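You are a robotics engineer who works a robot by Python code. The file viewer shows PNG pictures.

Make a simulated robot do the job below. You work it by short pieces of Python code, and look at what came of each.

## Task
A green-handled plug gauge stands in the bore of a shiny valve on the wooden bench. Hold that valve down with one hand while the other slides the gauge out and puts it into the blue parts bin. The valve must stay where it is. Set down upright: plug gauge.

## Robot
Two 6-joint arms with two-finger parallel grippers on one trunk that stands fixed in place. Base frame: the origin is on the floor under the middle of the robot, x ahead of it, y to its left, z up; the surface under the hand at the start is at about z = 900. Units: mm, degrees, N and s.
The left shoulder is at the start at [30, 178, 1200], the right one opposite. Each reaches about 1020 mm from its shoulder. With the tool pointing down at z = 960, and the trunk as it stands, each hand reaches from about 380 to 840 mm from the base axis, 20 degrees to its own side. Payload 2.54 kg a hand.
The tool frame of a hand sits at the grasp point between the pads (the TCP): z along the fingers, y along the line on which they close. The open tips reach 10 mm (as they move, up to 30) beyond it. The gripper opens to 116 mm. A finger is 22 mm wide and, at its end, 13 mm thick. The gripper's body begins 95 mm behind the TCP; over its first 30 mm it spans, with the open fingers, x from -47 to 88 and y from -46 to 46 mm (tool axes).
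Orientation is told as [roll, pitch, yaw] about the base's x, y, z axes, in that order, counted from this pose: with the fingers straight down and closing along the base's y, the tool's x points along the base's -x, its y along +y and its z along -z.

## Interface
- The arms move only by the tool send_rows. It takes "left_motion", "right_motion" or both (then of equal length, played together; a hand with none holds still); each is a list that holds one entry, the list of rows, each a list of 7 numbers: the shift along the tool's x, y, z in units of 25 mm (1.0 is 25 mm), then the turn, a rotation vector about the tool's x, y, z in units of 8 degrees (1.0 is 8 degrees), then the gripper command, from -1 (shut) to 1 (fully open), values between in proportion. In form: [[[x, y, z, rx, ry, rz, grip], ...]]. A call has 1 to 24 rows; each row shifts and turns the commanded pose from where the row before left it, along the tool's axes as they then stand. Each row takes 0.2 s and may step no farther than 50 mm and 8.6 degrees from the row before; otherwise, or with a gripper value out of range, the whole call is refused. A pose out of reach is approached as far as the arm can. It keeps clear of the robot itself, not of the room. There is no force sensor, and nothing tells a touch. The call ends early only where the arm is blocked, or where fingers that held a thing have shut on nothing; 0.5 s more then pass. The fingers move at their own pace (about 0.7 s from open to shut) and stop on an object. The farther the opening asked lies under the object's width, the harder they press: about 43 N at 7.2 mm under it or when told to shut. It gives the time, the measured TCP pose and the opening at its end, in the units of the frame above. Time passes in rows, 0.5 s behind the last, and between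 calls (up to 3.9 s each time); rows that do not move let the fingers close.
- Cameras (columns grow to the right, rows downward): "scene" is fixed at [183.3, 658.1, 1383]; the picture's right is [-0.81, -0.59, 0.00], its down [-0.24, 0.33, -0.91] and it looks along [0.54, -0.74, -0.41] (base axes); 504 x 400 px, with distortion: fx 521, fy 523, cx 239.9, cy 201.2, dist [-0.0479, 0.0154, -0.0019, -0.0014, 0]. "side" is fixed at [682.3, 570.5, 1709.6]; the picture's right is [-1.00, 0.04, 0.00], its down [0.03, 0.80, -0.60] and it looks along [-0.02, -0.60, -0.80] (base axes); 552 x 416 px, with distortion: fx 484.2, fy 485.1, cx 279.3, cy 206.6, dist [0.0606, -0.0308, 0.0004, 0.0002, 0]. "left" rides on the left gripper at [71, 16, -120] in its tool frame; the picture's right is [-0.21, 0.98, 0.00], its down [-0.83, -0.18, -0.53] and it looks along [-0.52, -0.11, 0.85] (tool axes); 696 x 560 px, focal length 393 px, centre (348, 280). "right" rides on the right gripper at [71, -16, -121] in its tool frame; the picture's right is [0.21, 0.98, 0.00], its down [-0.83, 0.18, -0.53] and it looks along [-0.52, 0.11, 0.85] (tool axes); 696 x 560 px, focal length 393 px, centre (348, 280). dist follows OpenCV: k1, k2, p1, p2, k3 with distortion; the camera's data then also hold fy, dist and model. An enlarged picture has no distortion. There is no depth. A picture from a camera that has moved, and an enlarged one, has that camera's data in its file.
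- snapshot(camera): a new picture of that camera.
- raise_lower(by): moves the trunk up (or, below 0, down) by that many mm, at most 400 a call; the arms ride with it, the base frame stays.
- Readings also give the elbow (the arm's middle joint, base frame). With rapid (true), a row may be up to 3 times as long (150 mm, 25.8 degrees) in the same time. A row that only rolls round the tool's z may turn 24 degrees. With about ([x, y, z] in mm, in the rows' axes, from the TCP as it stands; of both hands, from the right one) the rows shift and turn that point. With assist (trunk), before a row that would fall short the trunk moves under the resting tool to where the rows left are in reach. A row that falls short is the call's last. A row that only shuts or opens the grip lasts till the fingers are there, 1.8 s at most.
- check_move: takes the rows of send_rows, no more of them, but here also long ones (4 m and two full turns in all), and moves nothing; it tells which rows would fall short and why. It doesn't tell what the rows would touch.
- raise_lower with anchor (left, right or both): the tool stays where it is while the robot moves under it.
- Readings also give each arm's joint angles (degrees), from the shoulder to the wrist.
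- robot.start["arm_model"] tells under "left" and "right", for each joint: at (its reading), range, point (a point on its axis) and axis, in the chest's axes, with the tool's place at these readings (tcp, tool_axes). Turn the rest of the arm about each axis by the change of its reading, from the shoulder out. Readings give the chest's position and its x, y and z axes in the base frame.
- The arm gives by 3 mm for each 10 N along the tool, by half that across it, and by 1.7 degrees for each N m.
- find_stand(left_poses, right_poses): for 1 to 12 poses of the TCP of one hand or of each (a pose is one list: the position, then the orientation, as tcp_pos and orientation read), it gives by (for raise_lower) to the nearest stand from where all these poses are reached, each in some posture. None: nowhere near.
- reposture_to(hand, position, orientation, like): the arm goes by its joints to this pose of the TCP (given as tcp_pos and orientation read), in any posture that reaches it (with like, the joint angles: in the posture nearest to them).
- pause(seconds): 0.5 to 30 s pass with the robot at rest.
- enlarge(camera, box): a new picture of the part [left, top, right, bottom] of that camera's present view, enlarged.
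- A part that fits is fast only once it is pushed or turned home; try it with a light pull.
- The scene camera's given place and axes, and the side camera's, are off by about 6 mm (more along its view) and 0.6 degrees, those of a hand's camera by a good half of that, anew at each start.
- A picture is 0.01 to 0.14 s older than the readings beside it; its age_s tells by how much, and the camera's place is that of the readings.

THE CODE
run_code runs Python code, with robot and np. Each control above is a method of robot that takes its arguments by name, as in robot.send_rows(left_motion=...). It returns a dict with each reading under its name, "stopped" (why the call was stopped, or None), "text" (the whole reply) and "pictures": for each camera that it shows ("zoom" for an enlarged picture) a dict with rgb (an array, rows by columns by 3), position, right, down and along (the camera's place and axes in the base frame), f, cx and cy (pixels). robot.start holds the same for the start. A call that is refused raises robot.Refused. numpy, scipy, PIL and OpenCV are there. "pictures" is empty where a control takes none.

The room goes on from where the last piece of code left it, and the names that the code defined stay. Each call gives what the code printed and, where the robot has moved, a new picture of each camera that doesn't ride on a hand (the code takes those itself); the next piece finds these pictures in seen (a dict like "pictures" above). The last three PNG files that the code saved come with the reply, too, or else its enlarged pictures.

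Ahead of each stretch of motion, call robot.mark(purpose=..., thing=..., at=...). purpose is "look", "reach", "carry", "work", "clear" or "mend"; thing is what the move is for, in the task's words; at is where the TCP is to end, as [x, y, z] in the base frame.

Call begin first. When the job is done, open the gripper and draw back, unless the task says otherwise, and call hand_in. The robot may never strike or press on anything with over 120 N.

Request:
begin()

```text
The code runs in /workdir/runs/start0.
time: 0.0
left_tcp_pos: [511.3, 329.0, 1203.2]
left_orientation: [-0.1, 0.0, 0.1]
left_grip_width: 116.1
left_joint angles: [17.6, 14.5, 0.0, 106.3, 0.0, 89.8, -17.6]
left_elbow: [114.6, 203.4, 1540.6]
right_tcp_pos: [507.5, -136.0, 1218.6]
right_orientation: [0.0, 0.0, 0.0]
right_grip_width: 116.0
right_joint angles: [-5.0, 9.9, 0.0, 104.7, 0.0, 89.9, 5.0]
right_elbow: [89.3, -174.5, 1548.7]
trunk travel left (down, up): [-248.0, 292.0]
chest position: [3.8, 0.4, 1199.1]
chest axes: [[1.0, 0.0, -0.0026], [0.0, 1.0, -0.0005], [0.0026, 0.0005, 1.0]]
at 0 s; pictures: scene, side
```

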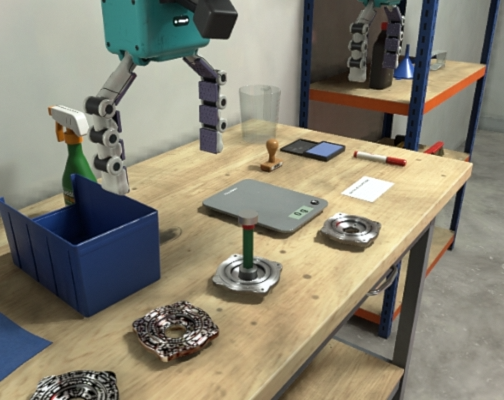

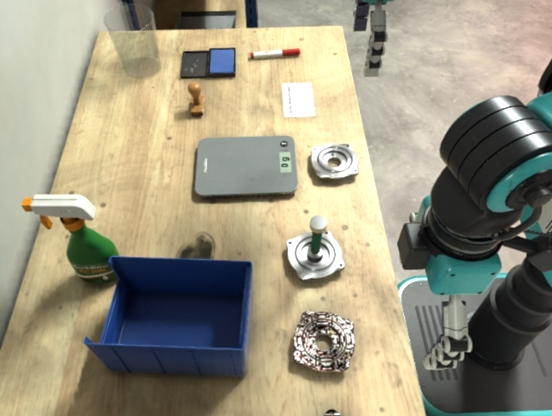

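```python
print(robot.start.keys())
print(robot.start['arm_model'])
for k,v in robot.start['pictures'].items():
    print(k, {a:b for a,b in v.items() if a!='rgb'})
from PIL import Image
z1=robot.enlarge(camera='scene',box=[195,200,305,310]); 
z2=robot.enlarge(camera='side',box=[270,200,360,290])
print({a:b for a,b in z1['pictures']['zoom'].items() if a!='rgb'}, z1['pictures']['zoom']['rgb'].shape)
print({a:b for a,b in z2['pictures']['zoom'].items() if a!='rgb'}, z2['pictures']['zoom']['rgb'].shape)
print(z1['text'])
```

```text
dict_keys(['stopped', 'text', 'time', 'left_tcp_pos', 'left_orientation', 'left_grip_width', 'left_joint angles', 'left_elbow', 'right_tcp_pos', 'right_orientation', 'right_grip_width', 'right_joint angles', 'right_elbow', 'trunk travel left (down, up)', 'chest position', 'chest axes', 'pictures', 'arm_model'])
{'left': {'at': [17.62, 14.54, 0.0, 106.28, 0.03, 89.84, -17.63], 'range': [[-129.0, 129.0], [-52.0, 84.0], [0.0, 0.0], [28.0, 167.0], [-164.0, 164.0], [-115.0, 115.0], [-172.0, 172.0]], 'point': [[27.3, 177.6, -162.3], [26.9, 177.5, 1.5], [52.0, 185.5, 104.2], [110.6, 204.2, 344.0], [409.5, 299.1, 253.3], [504.8, 329.4, 253.5], [505.1, 329.5, 188.5]], 'axis': [[-0.0026, -0.0005, 1.0], [0.0, 0.0, 0.0], [0.0, 0.0, 0.0], [0.0, 0.0, 0.0], [-0.9531, -0.3028, -0.0026], [-0.3028, 0.9531, -0.0009], [-0.0054, -0.0008, 1.0]], 'slides': [False, False, False, False, False, False, False], 'tcp': [506.1, 329.6, 8.5], 'tool_axes': [[-1.0, 0.0001, -0.0054], [0.0001, 1.0, 0.0008], [0.0054, 0.0008, -1.0]]}, 'right': {'at': [-4.97, 9.87, 0.0, 104.69, 0.0, 89.88, 4.96], 'range': [[-129.0, 129.0], [-52.0, 84.0], [0.0, 0.0], [28.0, 167.0], [-164.0, 164.0], [-115.0, 115.0], [-172.0, 172.0]], 'point': [[27.3, -178.7, -162.5], [26.9, -178.7, 1.3], [44.7, -177.2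, 105.9], [86.4, -173.7, 349.8], [401.1, -146.2, 267.9], [500.8, -137.6, 268.1], [501.1, -137.5, 203.1]], 'axis': [[0.0026, 0.0005, -1.0], [0.0, 0.0, 0.0], [0.0, 0.0, 0.0], [0.0, 0.0, 0.0], [0.9962, 0.0867, 0.0026], [-0.0867, 0.9962, 0.0002], [0.0047, 0.0006, -1.0]], 'slides': [False, False, False, False, False, False, False], 'tcp': [501.9, -137.4, 23.1], 'tool_axes': [[-1.0, -0.0002, -0.0047], [-0.0002, 1.0, 0.0006], [0.0047, 0.0006, -1.0]]}}
scene {'position': array([ 183.3,  658.1, 1383. ]), 'right': array([-0.8077, -0.5896,  0.    ]), 'down': array([-0.2441,  0.3343, -0.9103]), 'along': array([ 0.5367, -0.7352, -0.4139]), 'f': 521.0, 'cx': 239.9, 'cy': 201.2, 'fy': 523.0, 'dist': array([-0.0479,  0.0154, -0.0019, -0.0014,  0.    ]), 'model': 'radial', 'age_s': 0.045}
right {'position': array([ 437.7, -151.6, 1338.9]), 'right': array([-2.153e-01,  9.766e-01,  5.000e-04]), 'down': array([0.8269, 0.182 , 0.5321]), 'along': array([ 0.5195,  0.1149, -0.8466]), 'f': 392.8, 'cx': 348.0, 'cy': 280.0, 'age_s': 0.03}
left {'position': array([ 441.3,  345.6, 1324.9]), 'right': array([0.2149, 0.9767, 0.    ]), 'down': array([ 0.8252, -0.1815,  0.5349]), 'along': array([ 0.5225, -0.115 , -0.8449]), 'f': 392.8, 'cx': 348.0, 'cy': 280.0, 'age_s': 0.017}
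side {'position': array([ 682.3,  570.5, 1709.6]), 'right': array([-0.9992,  0.041 ,  0.    ]), 'down': array([ 0.0328,  0.7983, -0.6013]), 'along': array([-0.0247, -0.6008, -0.799 ]), 'f': 484.2, 'cx': 279.3, 'cy': 206.6, 'fy': 485.1, 'dist': array([ 0.0606, -0.0308,  0.0004,  0.0002,  0.    ]), 'model': 'radial', 'age_s': 0.042}
{'position': array([ 183.3,  658.1, 1383. ]), 'right': array([-0.8077, -0.5896,  0.    ]), 'down': array([-0.2441,  0.3343, -0.9103]), 'along': array([ 0.5367, -0.7352, -0.4139]), 'f': 1872.7, 'cx': 215.1, 'cy': 4.2, 'age_s': 0.045} (396, 504, 3)
{'position': array([ 682.3,  570.5, 1709.6]), 'right': array([-0.9992,  0.041 ,  0.    ]), 'down': array([ 0.0328,  0.7983, -0.6013]), 'along': array([-0.0247, -0.6008, -0.799 ]), 'f': 2252.8, 'cx': 110.1, 'cy': 30.6, 'age_s': 0.042} (417, 552, 3)
3.59 times; it has an f, cx and cy of its own
at 0 s; pictures: 002_zoom.png, 003_zoom.png
```

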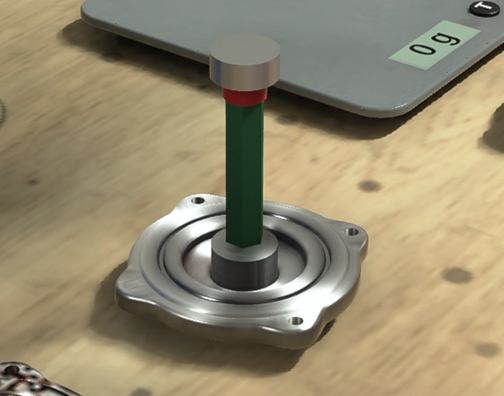

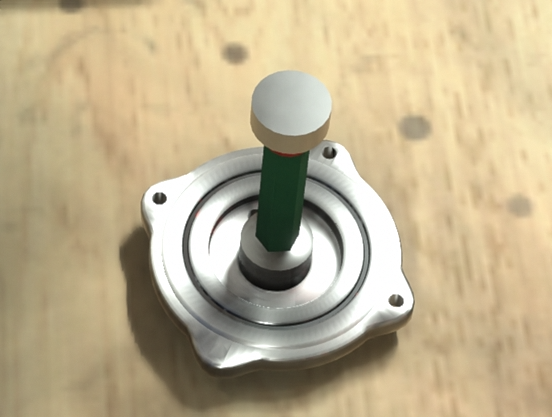

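```python
sl=robot.snapshot(camera='left'); sr=robot.snapshot(camera='right')
L0=sl['pictures']['left']; R0=sr['pictures']['right']
Image.fromarray(L0['rgb']).save('l.png'); Image.fromarray(R0['rgb']).save('r.png')
Z1=z1['pictures']['zoom']; Z2=z2['pictures']['zoom']
```

```text
at 0 s; pictures: l.png, r.png
```

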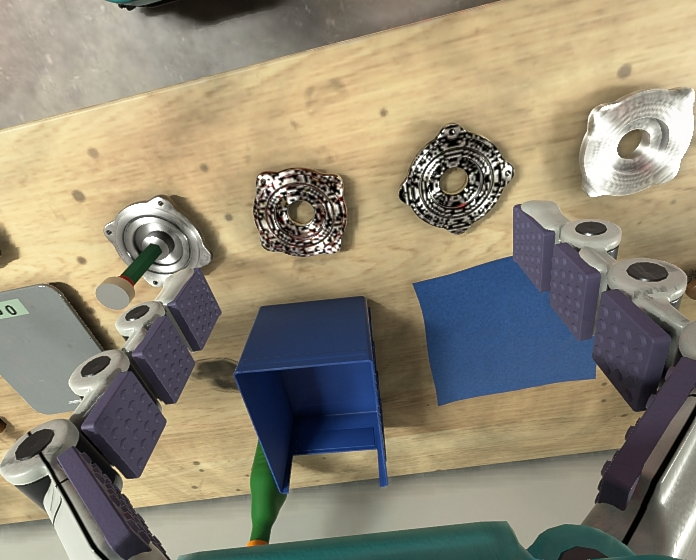

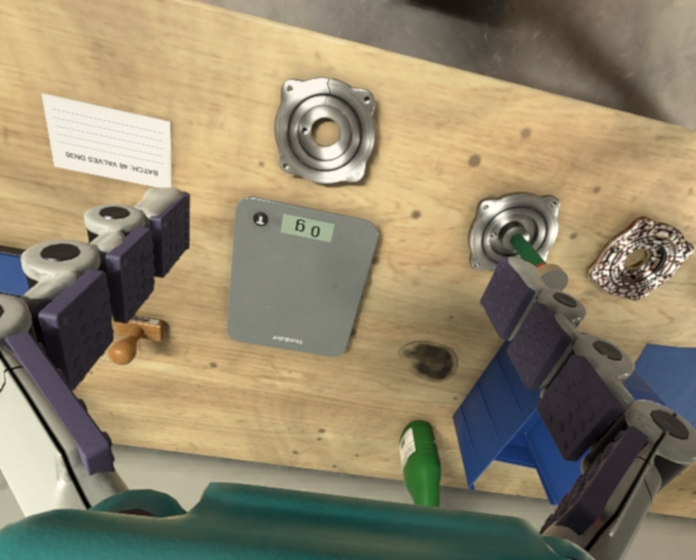

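```python
Z3=robot.enlarge(camera='scene',box=[0,165,190,325])['pictures']['zoom']
Z4=robot.enlarge(camera='side',box=[75,240,275,390])['pictures']['zoom']
Z5=robot.enlarge(camera='scene',box=[50,0,290,200])['pictures']['zoom']
```

```text
at 0 s; pictures: 006_zoom.png, 007_zoom.png, 008_zoom.png
```

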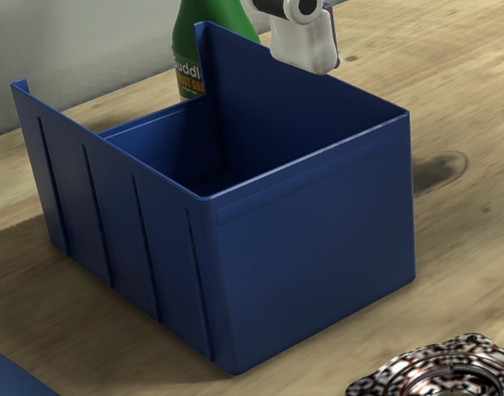

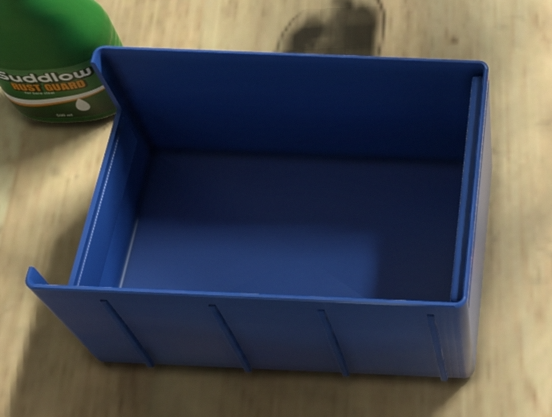

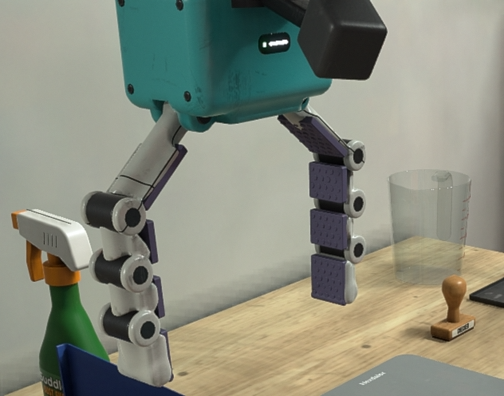

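```python
Z6=robot.enlarge(camera='left',box=[85,185,225,315])['pictures']['zoom']
Z7=robot.enlarge(camera='right',box=[455,180,585,300])['pictures']['zoom']
Z8=robot.enlarge(camera='right',box=[260,70,395,195])['pictures']['zoom']
```

```text
at 0 s; pictures: 009_zoom.png, 010_zoom.png, 011_zoom.png
```

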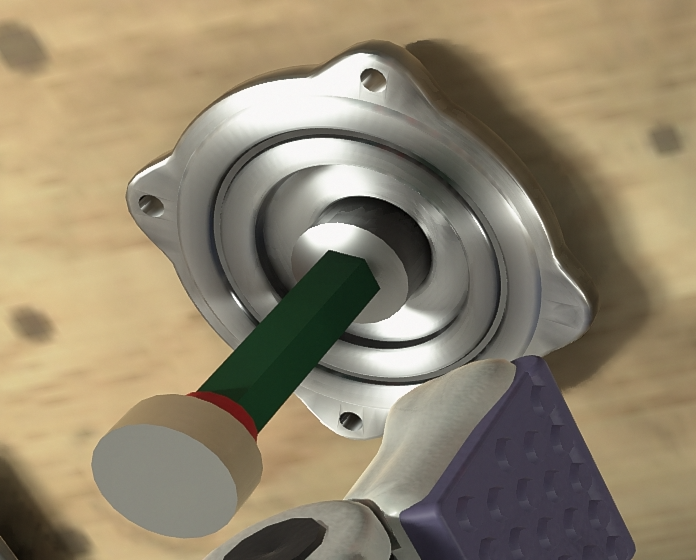

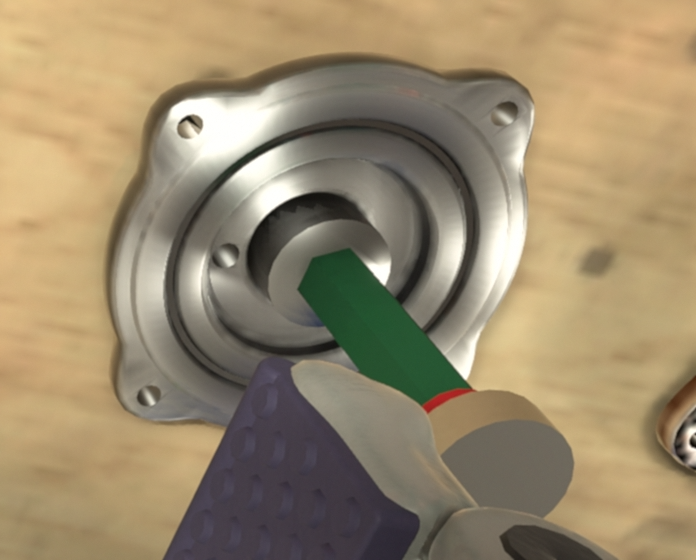

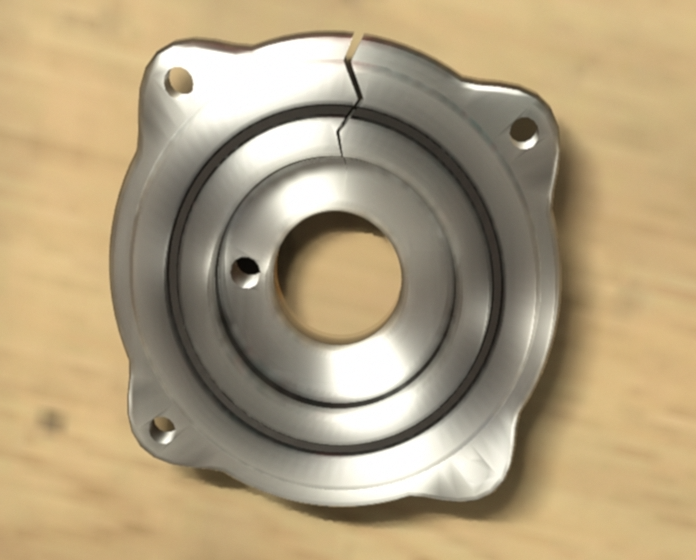

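```python
import cv2
def ray(c,u,v):
    if 'dist' in c:
        K=np.array([[c['f'],0,c['cx']],[0,c['fy'],c['cy']],[0,0,1.]])
        x,y=cv2.undistortPoints(np.array([[[u,v]]],float),K,np.array(c['dist']))[0,0]
    else:
        x=(u-c['cx'])/c['f']; y=(v-c['cy'])/c['f']
    d=np.array(c['along'])+x*np.array(c['right'])+y*np.array(c['down'])
    return np.array(c['position'],float), d/np.linalg.norm(d)
def tri(obs):
    A=np.zeros((3,3));b=np.zeros(3);rs=[ray(*o) for o in obs]
    for p,d in rs:
        M=np.eye(3)-np.outer(d,d);A+=M;b+=M@p
    X=np.linalg.solve(A,b)
    return X.round(1),[round(float(np.linalg.norm(np.cross(X-p,d))),1) for p,d in rs]
def onz(c,u,v,z):
    p,d=ray(c,u,v); return (p+d*(z-p[2])/d[2]).round(1)
def proj(c,X):
    d=np.array(X,float)-c['position']; x=d@c['right']/(d@c['along']); y=d@c['down']/(d@c['along'])
    if 'dist' in c:
        k1,k2,p1,p2,k3=c['dist'];r2=x*x+y*y;s=1+k1*r2+k2*r2*r2
        return np.array([c['cx']+c['f']*(x*s+2*p1*x*y+p2*(r2+2*x*x)),c['cy']+c['fy']*(y*s+p1*(r2+2*y*y)+2*p2*x*y)])
    return np.array([c['cx']+c['f']*x,c['cy']+c['f']*y])
print('top',tri([(Z1,244.5,49),(Z2,291,102.5),(Z6,164,481),(Z7,511,468)]))
print('top hands',tri([(Z6,164,481),(Z7,511,468)]))
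print('top fixed',tri([(Z1,244.5,49),(Z2,291,102.5)]))
print('lower plug top',tri([(Z1,244.5,245),(Z2,277,240),(Z6,350,273),(Z7,329,272)]))
print('lower plug top hands',tri([(Z6,350,273),(Z7,329,272)]))
# holes: A (-x,-y) ; B (-x,+y); C (+x,-y)
print('A',tri([(Z1,352,232),(Z2,329.5,153),(Z6,151,206),(Z7,190,126)]), tri([(Z6,151,206),(Z7,190,126)]))
print('B',tri([(Z1,296,321),(Z2,396,300.5),(Z6,373,80),(Z7,505,114)]), tri([(Z6,373,80),(Z7,505,114)]))
print('C',tri([(Z1,198,200.5),(Z2,159.5,198.5),(Z6,351,421),(Z7,148,396)]), tri([(Z6,351,421),(Z7,148,396)]))
# bin
print('rim near -y',tri([(Z3,409,111),(Z4,486,63),(L0,236,374)]))
print('rim near +y',tri([(Z3,204,199),(Z4,465,304),(L0,372,360)]))
print('rim far -y',tri([(Z3,203,22),(Z4,100,47),(L0,284,492)]))
print('rim far +y',tri([(Z3,12,84),(Z4,28,285),(L0,387,486)]))
print('foot near +y',tri([(Z3,235,375),(Z4,471,377),(L0,366,296)]))
print('foot near -y',tri([(Z3,415,279),(L0,261,307)]))
print('foot far +y',tri([(Z3,52,243),(Z4,103,362)]))
```

```text
top (array([ 593. ,   85.1, 1029.1]), [13.0, 8.2, 5.5, 6.8])
top hands (array([ 594.6,   85.8, 1021.8]), [4.1, 4.1])
top fixed (array([ 591.6,   91.3, 1038.7]), [9.6, 9.6])
lower plug top (array([593.8,  84.4, 933. ]), [12.7, 9.0, 5.6, 5.2])
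lower plug top hands (array([596.7,  84.8, 924.1]), [2.7, 2.7])
A (array([567.1,  38.3, 926.4]), [13.1, 9.2, 6.0, 4.8]) (array([569.8,  38.2, 917.2]), [2.6, 2.6])
B (array([548.1, 111. , 926.1]), [12.2, 8.6, 5.6, 4.9]) (array([550.3, 111.7, 917.1]), [2.4, 2.4])
C (array([639.7,  57.8, 926.5]), [13.5, 9.5, 5.9, 5.4]) (array([643.6,  57.9, 916.7]), [2.7, 2.7])
rim near -y (array([ 705.4,  167.8, 1040.6]), [11.2, 8.3, 3.9])
rim near +y (array([ 717.9,  308.4, 1039.6]), [9.1, 8.2, 3.0])
rim far -y (array([ 928.8,  148.2, 1039.7]), [11.7, 7.7, 6.0])
rim far +y (array([ 943.6,  286.7, 1038.5]), [10.9, 9.8, 3.4])
foot near +y (array([721. , 305.8, 921. ]), [10.5, 9.4, 2.3])
foot near -y (array([689.9, 180.4, 940.9]), [4.2, 4.2])
foot far +y (array([936.3, 287.3, 924.5]), [10.9, 10.9])
at 0 s; pictures: none, as the robot has not moved
```

```python
from scipy.spatial.transform import Rotation as Rot, Slerp
from scipy.optimize import least_squares
S0=robot.start['pictures']['scene']; D0=robot.start['pictures']['side']
def projN(c,X):
    d=np.asarray(X,float)-c['position']; zz=d@c['along']; x=d@c['right']/zz; y=d@c['down']/zz
    if 'dist' in c:
        k1,k2,p1,p2,k3=c['dist'];r2=x*x+y*y;s=1+k1*r2+k2*r2*r2
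        return np.stack([c['cx']+c['f']*(x*s+2*p1*x*y+p2*(r2+2*x*x)),c['cy']+c['fy']*(y*s+p1*(r2+2*y*y)+2*p2*x*y)],-1)
    return np.stack([c['cx']+c['f']*x,c['cy']+c['f']*y],-1)
def rect(c,z,x0=450,x1=1050,y0=-450,y1=650,s=1.0):
    xs=np.arange(x0,x1,s);ys=np.arange(y0,y1,s)
    G=np.stack(np.broadcast_arrays(xs[:,None],ys[None,:],np.array(z,float)),-1)
    uv=projN(c,G).astype(np.float32)
    return cv2.remap(c['rgb'],uv[...,0],uv[...,1],cv2.INTER_CUBIC)
ims=[rect(c,900) for c in (S0,D0,L0,R0)]
Image.fromarray(np.vstack([np.hstack(ims[:2]),np.hstack(ims[2:])])).save('rect.png')
```

```text
at 0 s; pictures: none, as the robot has not moved
```

View /workdir/runs/start0/rect.png

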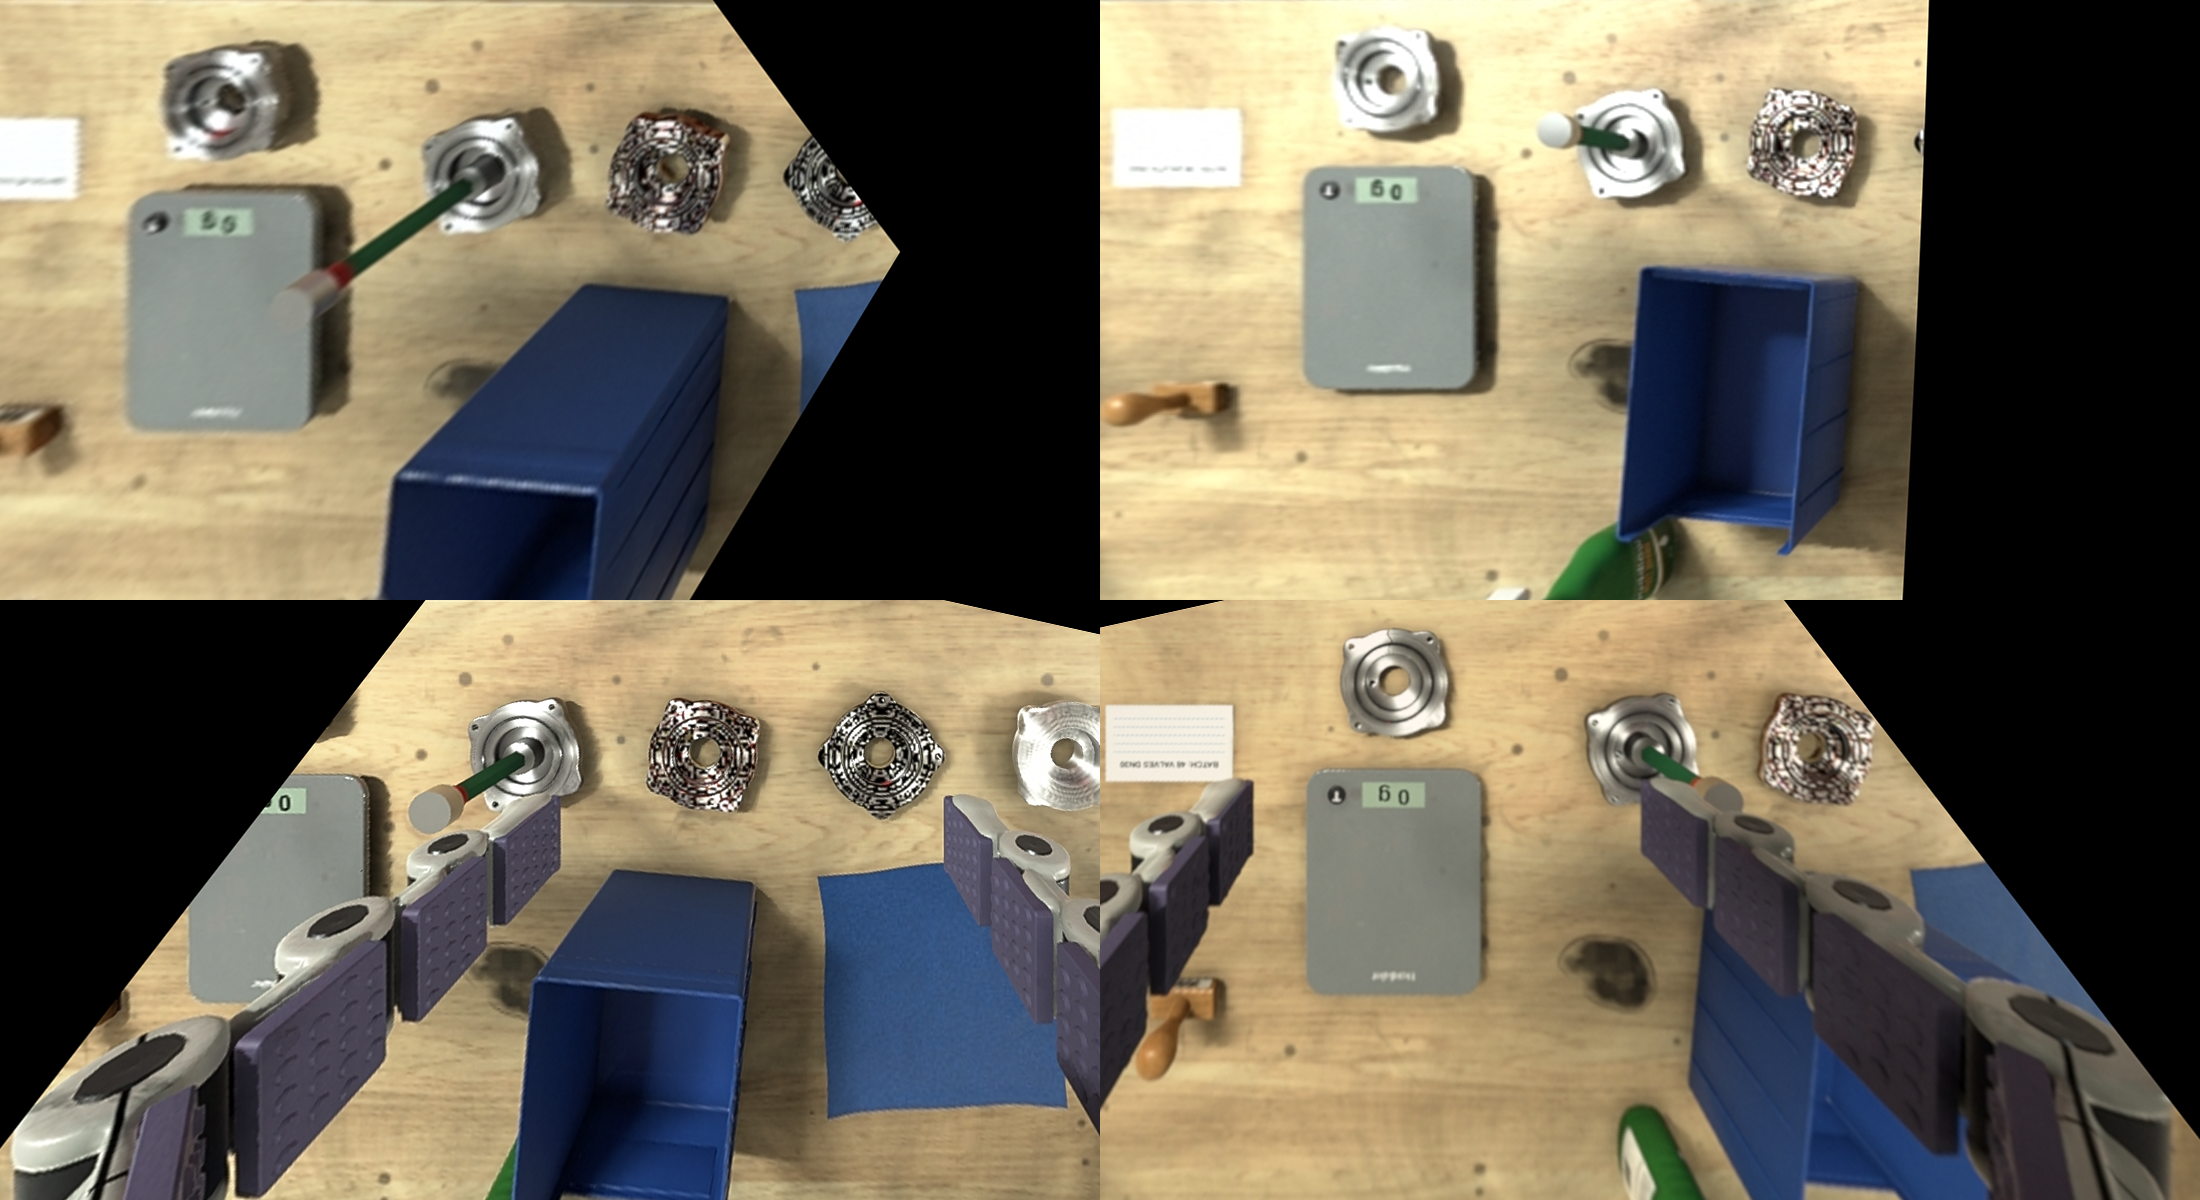

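```python
BASE={'scene':S0,'side':D0,'left':L0,'right':R0}
kn={'k1':{'scene':(431,87),'side':(469,76),'left':(465,79),'right':(461,74)},
'k2':{'scene':(477,46),'side':(511,36),'left':(507,39),'right':(503,35)},
'k3':{'scene':(590,83),'side':(619,77),'left':(616,79),'right':(612,75)},
'k4':{'scene':(385,164),'side':(423,148),'right':(417,149)},
'k5':{'scene':(795,70),'side':(819,63),'left':(815,66)},
'k6':{'scene':(138,481),'side':(201,457),'right':(190,451)},
'k7':{'side':(392,575),'right':(380,568)},
'k8':{'scene':(537,88),'side':(569,81),'left':(566,84),'right':(562,79)}}
def zoomat(cam,c,X,h=36):
    u,v=projN(c,X);H,W=c['rgb'].shape[:2]
    l=int(np.clip(u-h,0,W-2*h));t=int(np.clip(v-h,0,H-2*h))
    return robot.enlarge(camera=cam,box=[l,t,l+2*h,t+2*h])['pictures']['zoom']
def knot(cam,c,X,h=36):
    z=zoomat(cam,c,X,h); X=np.array(X,float)
    im=rect(z,X[2],X[0]-16,X[0]+15.99,X[1]-16,X[1]+15.99,0.25)
    g=np.log(im.astype(np.float32)[...,0]+5)
    b=cv2.GaussianBlur(g,(0,0),10)-cv2.GaussianBlur(g,(0,0),20)
    sub=b[40:88,40:88];i,j=np.unravel_index(sub.argmin(),sub.shape);i+=40;j+=40
    P=np.array([X[0]-16+i*.25,X[1]-16+j*.25,X[2]])
    im=im.copy();cv2.drawMarker(im,(int(j),int(i)),(255,0,0),cv2.MARKER_CROSS,10)
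    return z,projN(z,P),im
OBS=[];tiles=[]
for k,d in kn.items():
    col=[]
    for cam in BASE:
        if cam in d:
            z,uv,im=knot(cam,BASE[cam],[d[cam][1]+450,d[cam][0]-450,900]);OBS.append((k,cam,z,uv));col.append(im)
        else: col.append(np.zeros((128,128,3),np.uint8))
    tiles.append(np.vstack(col))
Image.fromarray(np.hstack(tiles)).save('knots.png')
def add(n,*obs):
    for cam,c,u,v in obs: OBS.append((n,cam,c,np.array([u,v],float)))
add('top',('scene',Z1,244.5,49),('side',Z2,291,102.5),('left',Z6,164,481))
add('plug',('scene',Z1,244.5,245),('side',Z2,277,240),('left',Z6,350,273),('right',Z7,329,272))
add('A',('scene',Z1,352,232),('side',Z2,329.5,153),('left',Z6,151,206),('right',Z7,190,126))
add('B',('scene',Z1,296,321),('side',Z2,396,300.5),('left',Z6,373,80),('right',Z7,505,114))
add('C',('scene',Z1,198,200.5),('side',Z2,159.5,198.5),('left',Z6,351,421),('right',Z7,148,396))
add('r1',('scene',Z3,409,111),('side',Z4,486,63),('left',L0,236,374))
add('r2',('scene',Z3,204,199),('side',Z4,465,304),('left',L0,372,360))
add('r3',('scene',Z3,203,22),('side',Z4,100,47),('left',L0,284,492))
add('r4',('scene',Z3,12,84),('side',Z4,28,285),('left',L0,387,486))
CAMS=['scene','side','left','right']
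def corr(c,p):
    M=np.stack([c['right'],c['down'],c['along']],1)
    M2=M@Rot.from_rotvec(np.radians(p[3:])).as_matrix()
    d=dict(c);d['position']=c['position']+M@p[:3];d['right'],d['down'],d['along']=M2.T
    return d
def BA(verbose=True):
    names=sorted({o[0] for o in OBS})
    X0=[tri([(o[2],*o[3]) for o in OBS if o[0]==n])[0] for n in names]
    def res(p):
        r=[];cp=p[:24].reshape(4,6);zt=p[24];X=dict(zip(names,p[25:].reshape(-1,3)))
        for i in range(4):
            r+=list(cp[i]/(np.array([5,5,9,.5,.5,.5]) if i<2 else np.array([2.5,2.5,3.5,.3,.3,.3])))
        for n,cam,c,uv in OBS:
            cc=corr(c,cp[CAMS.index(cam)]);dist=(X[n]-cc['position'])@cc['along']
            s=(2.0 if n[0]=='r' else 0.5)
            r+=list((projN(cc,X[n])-uv)/c['f']*dist/s)
        for n in names:
            if n[0]=='k': r.append((X[n][2]-zt)/0.1)
        r+=[(X['A'][2]-X['B'][2])/.3,(X['A'][2]-X['C'][2])/.3]+list((X['top']-X['plug'])[:2]/.7)
        r.append((zt-900)/8)
        return np.array(r)
    s=least_squares(res,np.r_[np.zeros(24),900,np.ravel(X0)])
    sd=np.sqrt(np.diag(np.linalg.inv(s.jac.T@s.jac)))
    cp=dict(zip(CAMS,s.x[:24].reshape(4,6)));X=dict(zip(names,s.x[25:].reshape(-1,3)))
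    if verbose:
        print('cost',2*s.cost,len(s.fun)-len(s.x),'table',s.x[24].round(1),sd[24].round(1))
        for k in cp: print(k,cp[k].round(2))
        for n,e in zip(names,sd[25:].reshape(-1,3)): print(n,X[n].round(1),e.round(1))
    return cp,X
CP,PT=BA()
```

```text
cost 189.9972156323728 77 table 901.2 3.3
scene [-5.77 -0.03 -6.59 -0.87 -0.32  0.41]
side [ 2.06 -2.5   2.04  0.21 -0.28  0.46]
left [-3.22 -2.08  1.55 -0.24  0.08 -0.21]
right [ 1.8   2.4   0.19 -0.36 -0.1   0.22]
A [571.3  39.4 921.9] [2.3 2.1 3.1]
B [552.2 112.2 921.9] [2.2 2.  3.2]
C [644.5  58.7 921.9] [2.5 2.1 3.2]
k1 [529.5  14.7 901.2] [2.2 2.2 3.3]
k2 [490.2  56.8 901.2] [2.1 2.1 3.3]
k3 [530.9 165.  901.2] [2.2 2.  3.3]
k4 [604.8 -29.8 901.2] [2.4 2.3 3.3]
k5 [515.1 360.4 901.2] [2.1 2.3 3.3]
k6 [ 908.1 -259.4  901.2] [4.1 3.8 3.3]
k7 [1028.2  -68.1  901.2] [4.6 3.1 3.3]
k8 [536.1 120.5 901.3] [2.2 2.  3.3]
plug [598.   85.7 928.9] [2.3 2.  3.1]
r1 [ 713.   163.4 1030.6] [3.2 2.9 3.6]
r2 [ 725.6  307.1 1030.4] [3.2 2.6 3.5]
r3 [ 939.6  144.2 1030.6] [4.5 3.1 3.6]
r4 [ 954.4  285.4 1030.1] [4.5 2.9 3.5]
top [ 597.5   86.4 1026.8] [2.2 2.1 2.7]
at 0 s; pictures: knots.png
```

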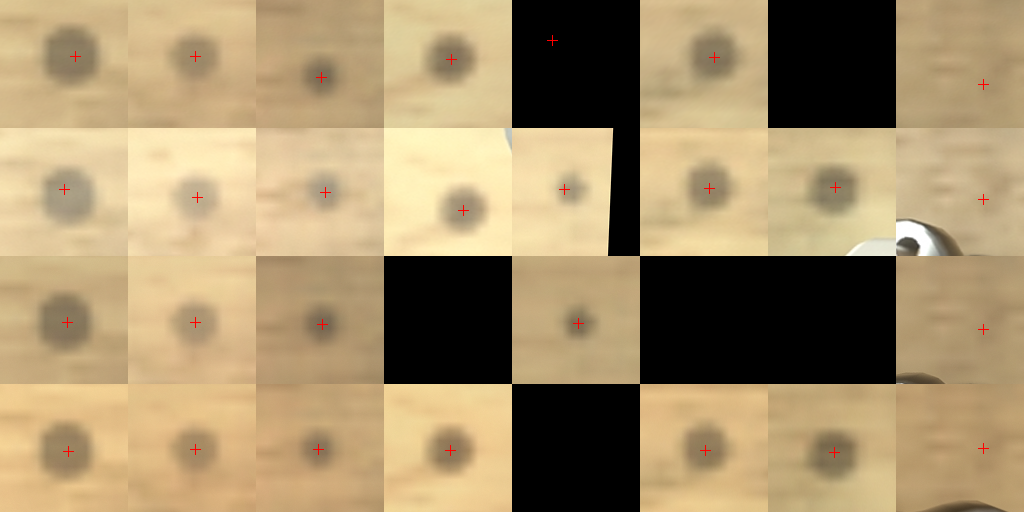

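```python
def knot2(z,X):
    X=np.array(X,float)
    im=rect(z,X[2],X[0]-16,X[0]+15.99,X[1]-16,X[1]+15.99,0.25)
    g=im.astype(float)[...,1:].sum(-1)
    I,J=np.mgrid[:128,:128];m=((I-64)**2+(J-64)**2<42**2)&(g>30)
    def f(p):
        r=np.hypot(I[m]-p[0],J[m]-p[1]);return (p[2]-p[3]/(1+np.exp((r-p[4])/3))-g[m])
    s=least_squares(f,[64,64,np.percentile(g[m],80),50,20],loss='soft_l1',f_scale=10).x
    P=np.array([X[0]-16+s[0]*.25,X[1]-16+s[1]*.25,X[2]])
    im=im.copy();cv2.circle(im,(int(round(s[1])),int(round(s[0]))),int(abs(s[4])),(255,0,0))
    return projN(z,P),im
N=[]
for n,cam,c,uv in OBS:
    if n=='k8' or (n=='k5' and cam=='scene'): continue
    if n[0]=='k': uv,_=knot2(c,onz(c,*uv,900))
    N.append((n,cam,c,uv))
OBS=N
CP,PT=BA()
c1=corr(Z1,CP['scene']);c2=corr(Z2,CP['side']);c6=corr(Z6,CP['left']);c7=corr(Z7,CP['right'])
G=(PT['top']+PT['plug'])[:2]/2
def rings(c,G,rs,sc=2):
    im=cv2.resize(c['rgb'],None,fx=sc,fy=sc,interpolation=cv2.INTER_CUBIC)
    t=np.linspace(0,2*np.pi,60)
    for r,z in rs:
        uv=projN(c,np.stack([G[0]+r*np.cos(t),G[1]+r*np.sin(t),z+0*t],-1))*sc
        for p in uv: cv2.circle(im,(int(round(p[0])),int(round(p[1]))),1,(255,0,255),-1)
    return im
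zt=PT['top'][2];zp=PT['plug'][2];zv=PT['A'][2]
rs=[(15,zt),(15,zt-12),(15,zp),(15,zp-14),(40,zv),(53,zv)]
Image.fromarray(rings(c1,G,rs)).save('a.png');Image.fromarray(rings(c6,G,rs,1.5)).save('b.png')
# finger pads in tool frame
RD=np.diag([-1.,1,-1])
def Rof(o): return Rot.from_euler('xyz',o,degrees=True).as_matrix()@RD
def toolpt(c,pos,o,u,v,y):
    p,d=ray(c,u,v);R=Rof(o);p=R.T@(p-np.array(pos));d=R.T@d
    return (p+d*(y-p[1])/d[1]).round(1)
st=robot.start;cl=corr(L0,CP['left'])
for u,v in [(514,206),(513,257),(553,232),(550,292),(557,245),(551,300),(598,272),(590,338),(600,292),(593,360)]:
    print(toolpt(cl,st['left_tcp_pos'],st['left_orientation'],u,v,58))
for u,v in [(194,269),(221,313),(170,304),(199,351)]:
    print(toolpt(cl,st['left_tcp_pos'],st['left_orientation'],u,v,-58))
Z9=robot.enlarge(camera='scene',box=[70,50,240,205])['pictures']['zoom']
Image.fromarray(cv2.resize(Z9['rgb'],None,fx=2,fy=2,interpolation=cv2.INTER_CUBIC)).save('c.png')
```

```text
cost 18.742495476347106 69 table 901.2 3.3
scene [ 0.32  6.7  -0.05 -0.57 -0.58  0.01]
side [-4.18 -1.52 -1.18  0.28  0.23  0.24]
left [-1.58 -1.03 -0.39  0.06 -0.12  0.04]
right [ 0.93  1.6  -1.46 -0.23  0.08  0.04]
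A [568.4  39.2 921.8] [2.3 2.1 3.2]
B [549.1 112.2 921.8] [2.2 2.  3.2]
C [641.5  58.6 921.7] [2.5 2.2 3.2]
k1 [526.8  13.9 901.2] [2.2 2.2 3.3]
k2 [488.5  56.7 901.2] [2.2 2.1 3.3]
k3 [527.7 164.9 901.2] [2.2 2.  3.3]
k4 [602.1 -30.  901.2] [2.4 2.3 3.3]
k5 [514.4 363.6 901.2] [2.1 2.4 3.3]
k6 [ 905.6 -258.3  901.2] [4.1 3.8 3.3]
k7 [1025.4  -67.4  901.2] [4.6 3.1 3.3]
plug [595.2  85.4 928.5] [2.3 2.1 3.1]
r1 [ 712.3  161.3 1027.2] [3.2 2.9 3.6]
r2 [ 724.9  305.7 1026.5] [3.2 2.7 3.6]
r3 [ 940.2  141.8 1026.5] [4.5 3.1 3.6]
r4 [ 955.4  283.5 1025.4] [4.5 2.9 3.6]
top [ 595.4   85.4 1025.2] [2.2 2.1 2.7]
[12.2 58.   0.9]
[-8.  58.   1.8]
[ 16.4  58.  -27.7]
[ -2.8  58.  -28.1]
[ 13.9  58.  -30.4]
[ -5.  58. -29.]
[ 17.3  58.  -49.4]
[ -1.3  58.  -49.8]
[ 13.1  58.  -51.1]
[ -6.3  58.  -52.2]
[ 10.2 -58.    6.1]
[-13.7 -58.    9.5]
[ 10.7 -58.  -17.1]
[-11.3 -58.  -16. ]
at 0 s; pictures: a.png, b.png, c.png
```

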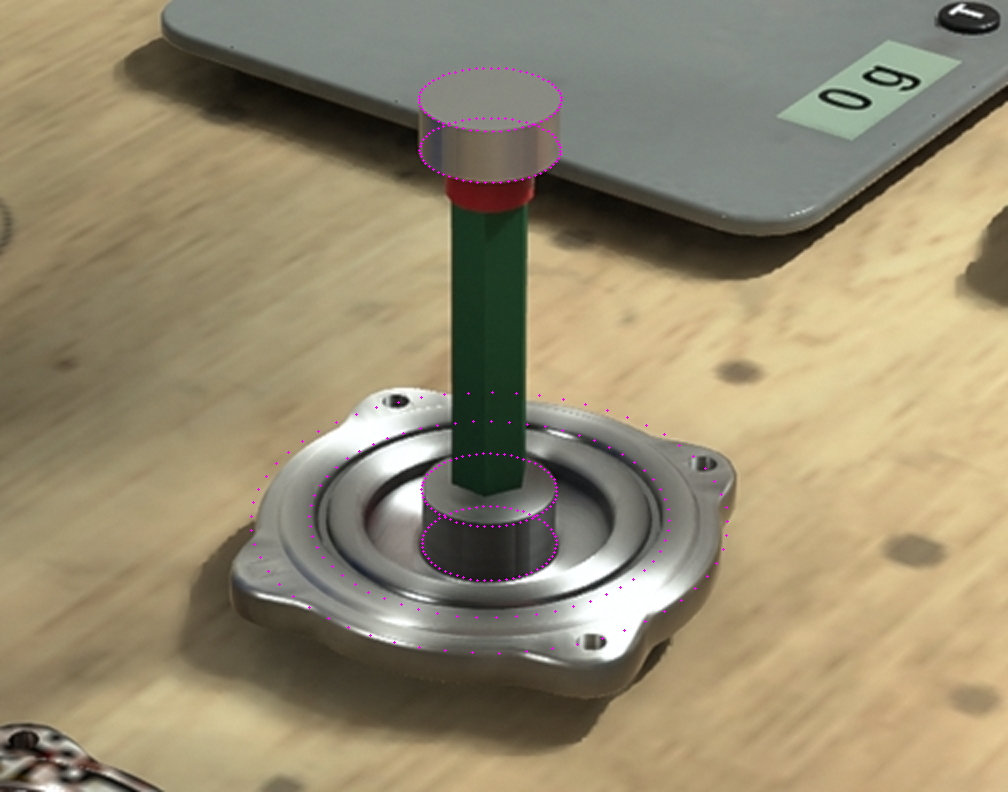

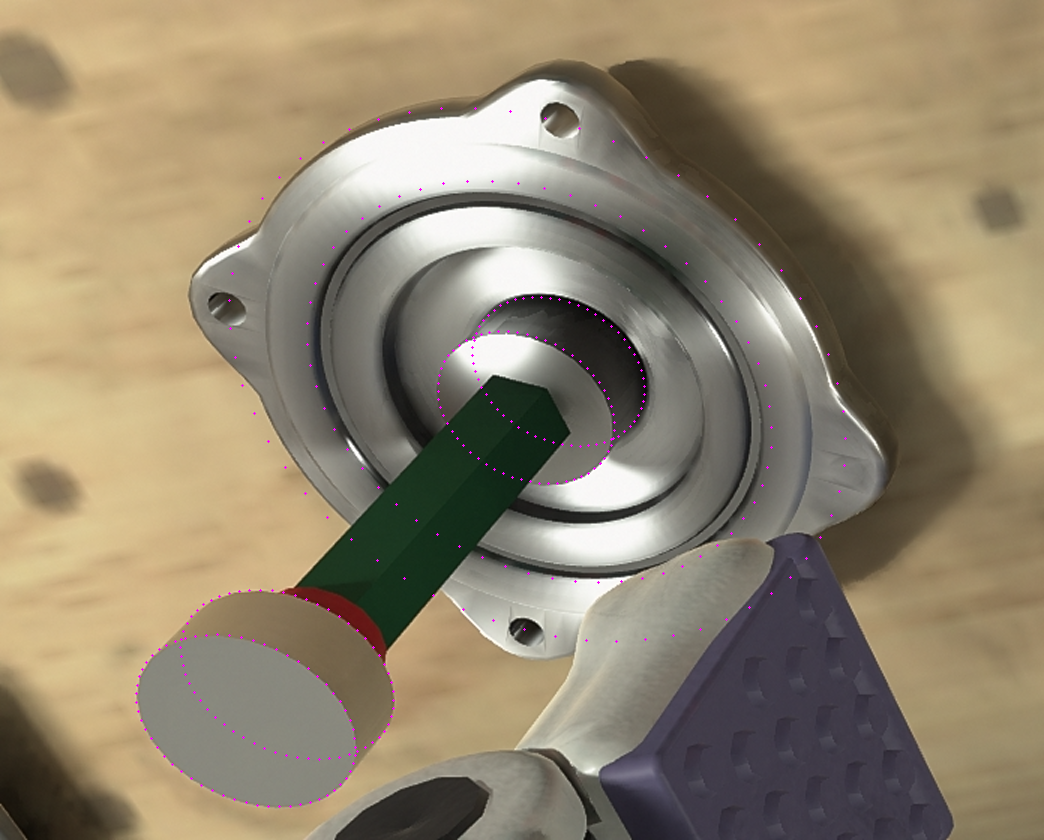

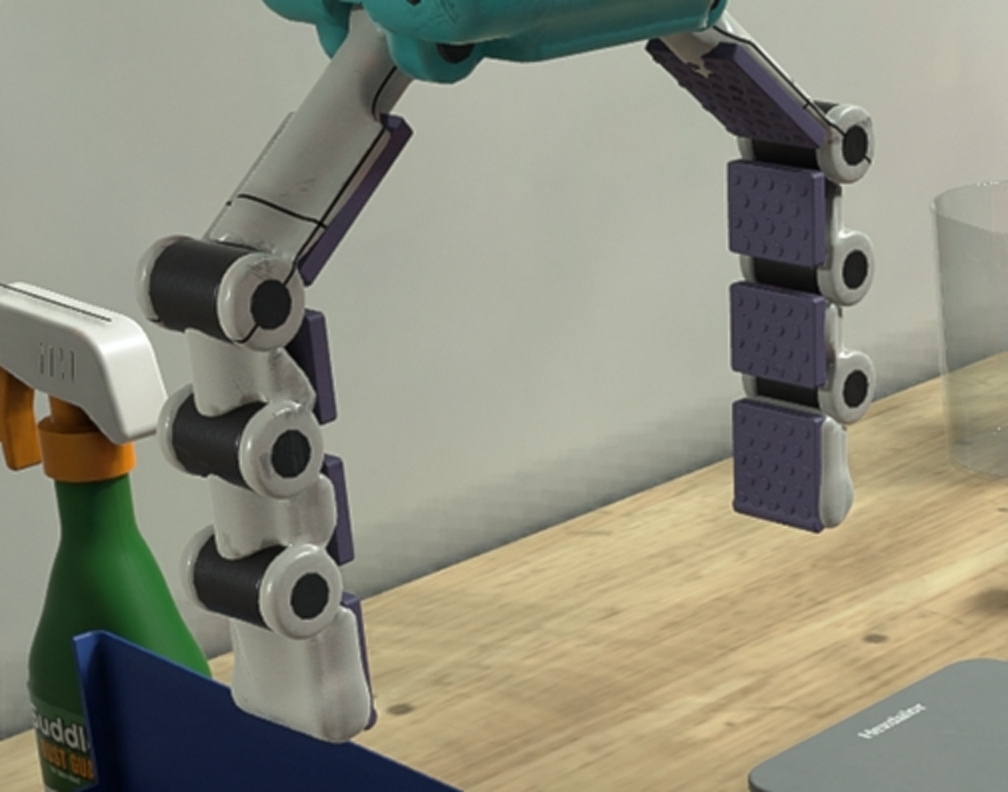

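```python
c9=corr(Z9,CP['scene'])
for u,v in [(733,402),(820,418),(734,512),(820,532),(730,284),(816,298),(728,162),(813,173)]:
    print(toolpt(c9,st['left_tcp_pos'],st['left_orientation'],u/2,v/2,-58))
CMD={h:dict(p=np.array(st[h+'_tcp_pos'],float),R=Rof(st[h+'_orientation']),w=116.) for h in('left','right')}
def prof(n,a=3,b=3):
    v=np.ones(n)
    for i in range(a): v[i]=min(v[i],(i+1)/(a+1))
    for i in range(b): v[n-1-i]=min(v[n-1-i],(i+1)/(b+1))
    return np.cumsum(v)/v.sum()
def line(s,p,R=None,w=None,n=10,a=3,b=3,via=None):
    R=s['R'] if R is None else R; w=s['w'] if w is None else w; p=np.array(p,float)
    rv=Rot.from_matrix(s['R'].T@R).as_rotvec();out=[]
    for t in prof(n,a,b):
        q=s['p']+(p-s['p'])*t if via is None else (1-t)**2*s['p']+2*t*(1-t)*np.array(via)+t*t*p
        out.append(dict(p=q,R=s['R']@Rot.from_rotvec(rv*t).as_matrix(),w=s['w']+(w-s['w'])*min(1,t*1.25)))
    return out
def torows(s,path):
    rows=[]
    for q in path:
        d=s['R'].T@(q['p']-s['p'])/25; r=np.degrees(Rot.from_matrix(s['R'].T@q['R']).as_rotvec())/8
        rows.append([float(x) for x in (*d,*r,np.clip(q['w']/58-1,-1,1))]);s=q
    return [rows]
def go(check=False,**paths):
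    kw={h+'_motion':torows(CMD[h],p) for h,p in paths.items()}
    if check:
        for k,v in kw.items():
            a=np.array(v[0]);print(k,len(a),'max step',np.linalg.norm(a[:,:3],axis=1).max()*25,np.linalg.norm(a[:,3:6],axis=1).max()*8)
        r=robot.check_move(**kw);print(r['text']);return r
    r=robot.send_rows(**kw)
    for h,p in paths.items(): CMD[h]=p[-1]
    print(r['text']);print('stopped',r['stopped'])
    for h in CMD:
        print(h,'meas-cmd',(np.array(r[h+'_tcp_pos'])-CMD[h]['p']).round(1),np.degrees(Rot.from_matrix(Rof(r[h+'_orientation'])@CMD[h]['R'].T).as_rotvec()).round(2))
    return r
RR=Rof([0,-50,80]);RL=Rof([0,0,-80])
tip=np.array([9,0,26.])
Pp=np.r_[G,921.5]-RR@tip
print('press TCP',Pp)
Rpre=Pp+np.array([0,0,22])-RR[:,2]*18
Lpre=np.r_[G,1095]
pr=line(CMD['right'],Rpre,RR,72,n=15);pl=line(CMD['left'],Lpre,RL,58,n=15)
print(Rpre,Lpre)
go(True,left=pl,right=pr)
pr2=pr+line(pr[-1],Pp,n=2,a=0,b=0)+[dict(pr[-1],p=Pp)]*3
pl2=pl+line(pl[-1],np.r_[G,1035],n=2,a=0,b=0)+[dict(pl[-1],p=np.array(p,float)) for p in ([*G,1190],[795,226,1190],[795,226,1037])]
go(True,left=pl2,right=pr2)
```

```text
[-12.1 -58.  -14.8]
[ 10.4 -58.  -15.6]
[-13.  -58.    8.8]
[  9.7 -58.    8.3]
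[-11.7 -58.  -39.1]
[ 10.2 -58.  -39.7]
[-11.  -58.  -63.3]
[ 10.2 -58.  -63.8]
press TCP [592.84590679  71.48763307 945.10687784]
[590.4515068   57.90831595 978.67705481] [ 595.29991448   85.40500225 1095.        ]
left_motion 15 max step 23.288908387707938 6.675004325665118
right_motion 15 max step 26.62032524198389 7.671793853865676
every row is in reach
left_motion 20 max step 244.22751185783298 6.675004325665118
right_motion 20 max step 26.62032524198389 7.671793853865676
left hand would fall short: row 19, 20 (row 19: the arm is stretched; short by 35.0 mm and 0.0 degrees; another posture of the arm reaches the last pose; with assist the robot looks for a place from which the rows are in reach)
at 0 s; pictures: scene, side
```

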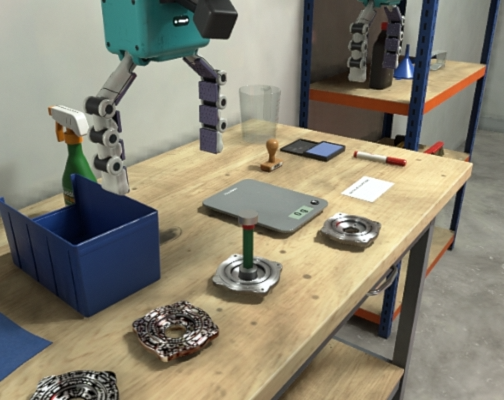

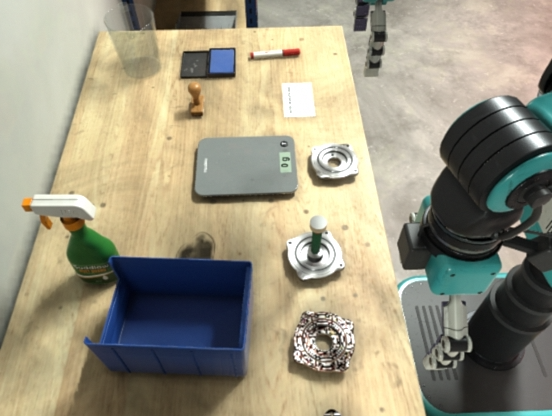

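```python
RR=Rof([0,-50,85]);RL=Rof([0,-20,-55]);RB=Rof([0,-20,-20])
Pp=np.r_[G,921.5]-RR@tip
Rpre=Pp+np.array([0,0,22])-RR[:,2]*18
Lg=np.r_[G,1019]-RL[:,2]*17
Lpre=Lg-RL[:,2]*55
Lb=np.array([805,226,1022])-RB[:,2]*17
pr=line(CMD['right'],Rpre,RR,72,n=15);pl=line(CMD['left'],Lpre,RL,54,n=15)
print(Pp,Rpre,Lg,Lpre,Lb)
go(True,left=pl,right=pr)
pr2=pr+line(pr[-1],Pp,n=2,a=0,b=0)+[dict(pr[-1],p=Pp)]*3
pl2=pl+line(pl[-1],Lg,n=2,a=0,b=0)+[dict(pl[-1],p=Lg+[0,0,155]),dict(pl[-1],p=Lb+[0,0,155],R=RB),dict(pl[-1],p=Lb,R=RB)]
_=go(True,left=pl2,right=pr2)
```

```text
[594.06822368  71.326712   945.10687784] [592.86645058  57.59038257 978.67705481] [ 591.96494467   90.16783275 1034.97477455] [ 581.17533644  105.57699022 1086.6578687 ] [ 799.53630532  227.98862223 1037.97477455]
left_motion 15 max step 21.791702088790245 4.861072219045141
right_motion 15 max step 26.65724921401649 8.011948958814264
every row is in reach
left_motion 20 max step 249.177526631113 35.00000000000001
right_motion 20 max step 26.65724921401649 8.011948958814264
every row is in reach
at 0 s; pictures: scene, side
```

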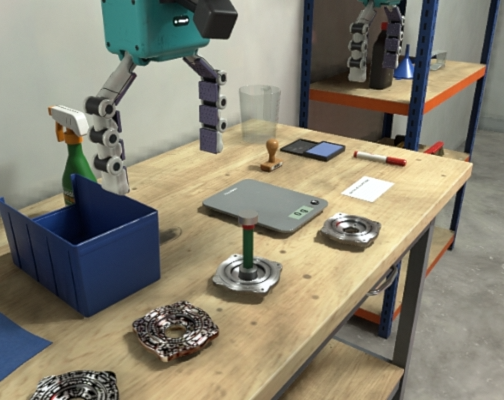

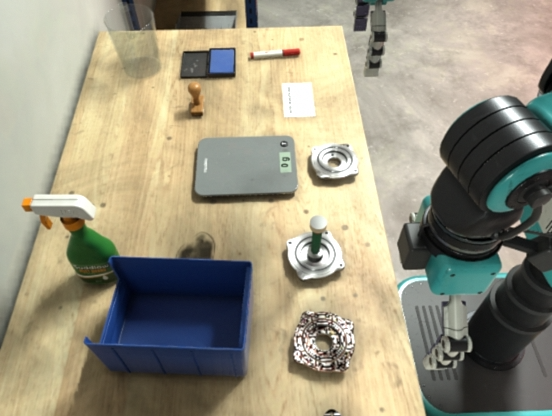

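```python
robot.mark(purpose='reach',thing='shiny valve',at=[float(x) for x in Pp])
r1=go(left=pl,right=pr)
L1=robot.snapshot(camera='left')['pictures']['left'];R1=robot.snapshot(camera='right')['pictures']['right']
Y1=robot.enlarge(camera='scene',box=[170,130,390,320])['pictures']['zoom']
Image.fromarray(L1['rgb']).save('l.png'); Image.fromarray(R1['rgb']).save('r.png');Image.fromarray(cv2.resize(Y1['rgb'],None,fx=2,fy=2,interpolation=cv2.INTER_CUBIC)).save('c.png')
```

```text
time: 4.5
left_tcp_pos: [579.4, 107.1, 1087.9]
left_orientation: [0.0, -20.0, -55.1]
left_grip_width: 54.8
left_joint angles: [-0.3, 23.6, 0.0, 128.4, 16.6, 78.5, -56.5]
left_elbow: [171.8, 175.8, 1523.3]
right_tcp_pos: [592.6, 56.1, 980.5]
right_orientation: [-0.1, -50.1, 85.0]
right_grip_width: 72.4
right_joint angles: [-5.0, 51.5, 0.0, 149.0, 49.7, 82.1, -83.7]
right_elbow: [307.6, -154.5, 1419.3]
left joints allow a turn about the tool's z of: [110.0, -220.0]
right joints allow a turn about the tool's z of: [250.0, -80.0]
trunk travel left (down, up): [-248.0, 292.0]
chest position: [4.6, -0.0, 1198.3]
chest axes: [[1.0, 0.0, -0.0031], [0.0, 1.0, -0.0002], [0.0031, 0.0002, 1.0]]
stopped None
left meas-cmd [-1.8  1.5  1.2] [ 0.   0.  -0.1]
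right meas-cmd [-0.3 -1.5  1.8] [ 0.09 -0.07 -0.08]
at 4 s; pictures: scene, side, l.png, r.png, c.png
```

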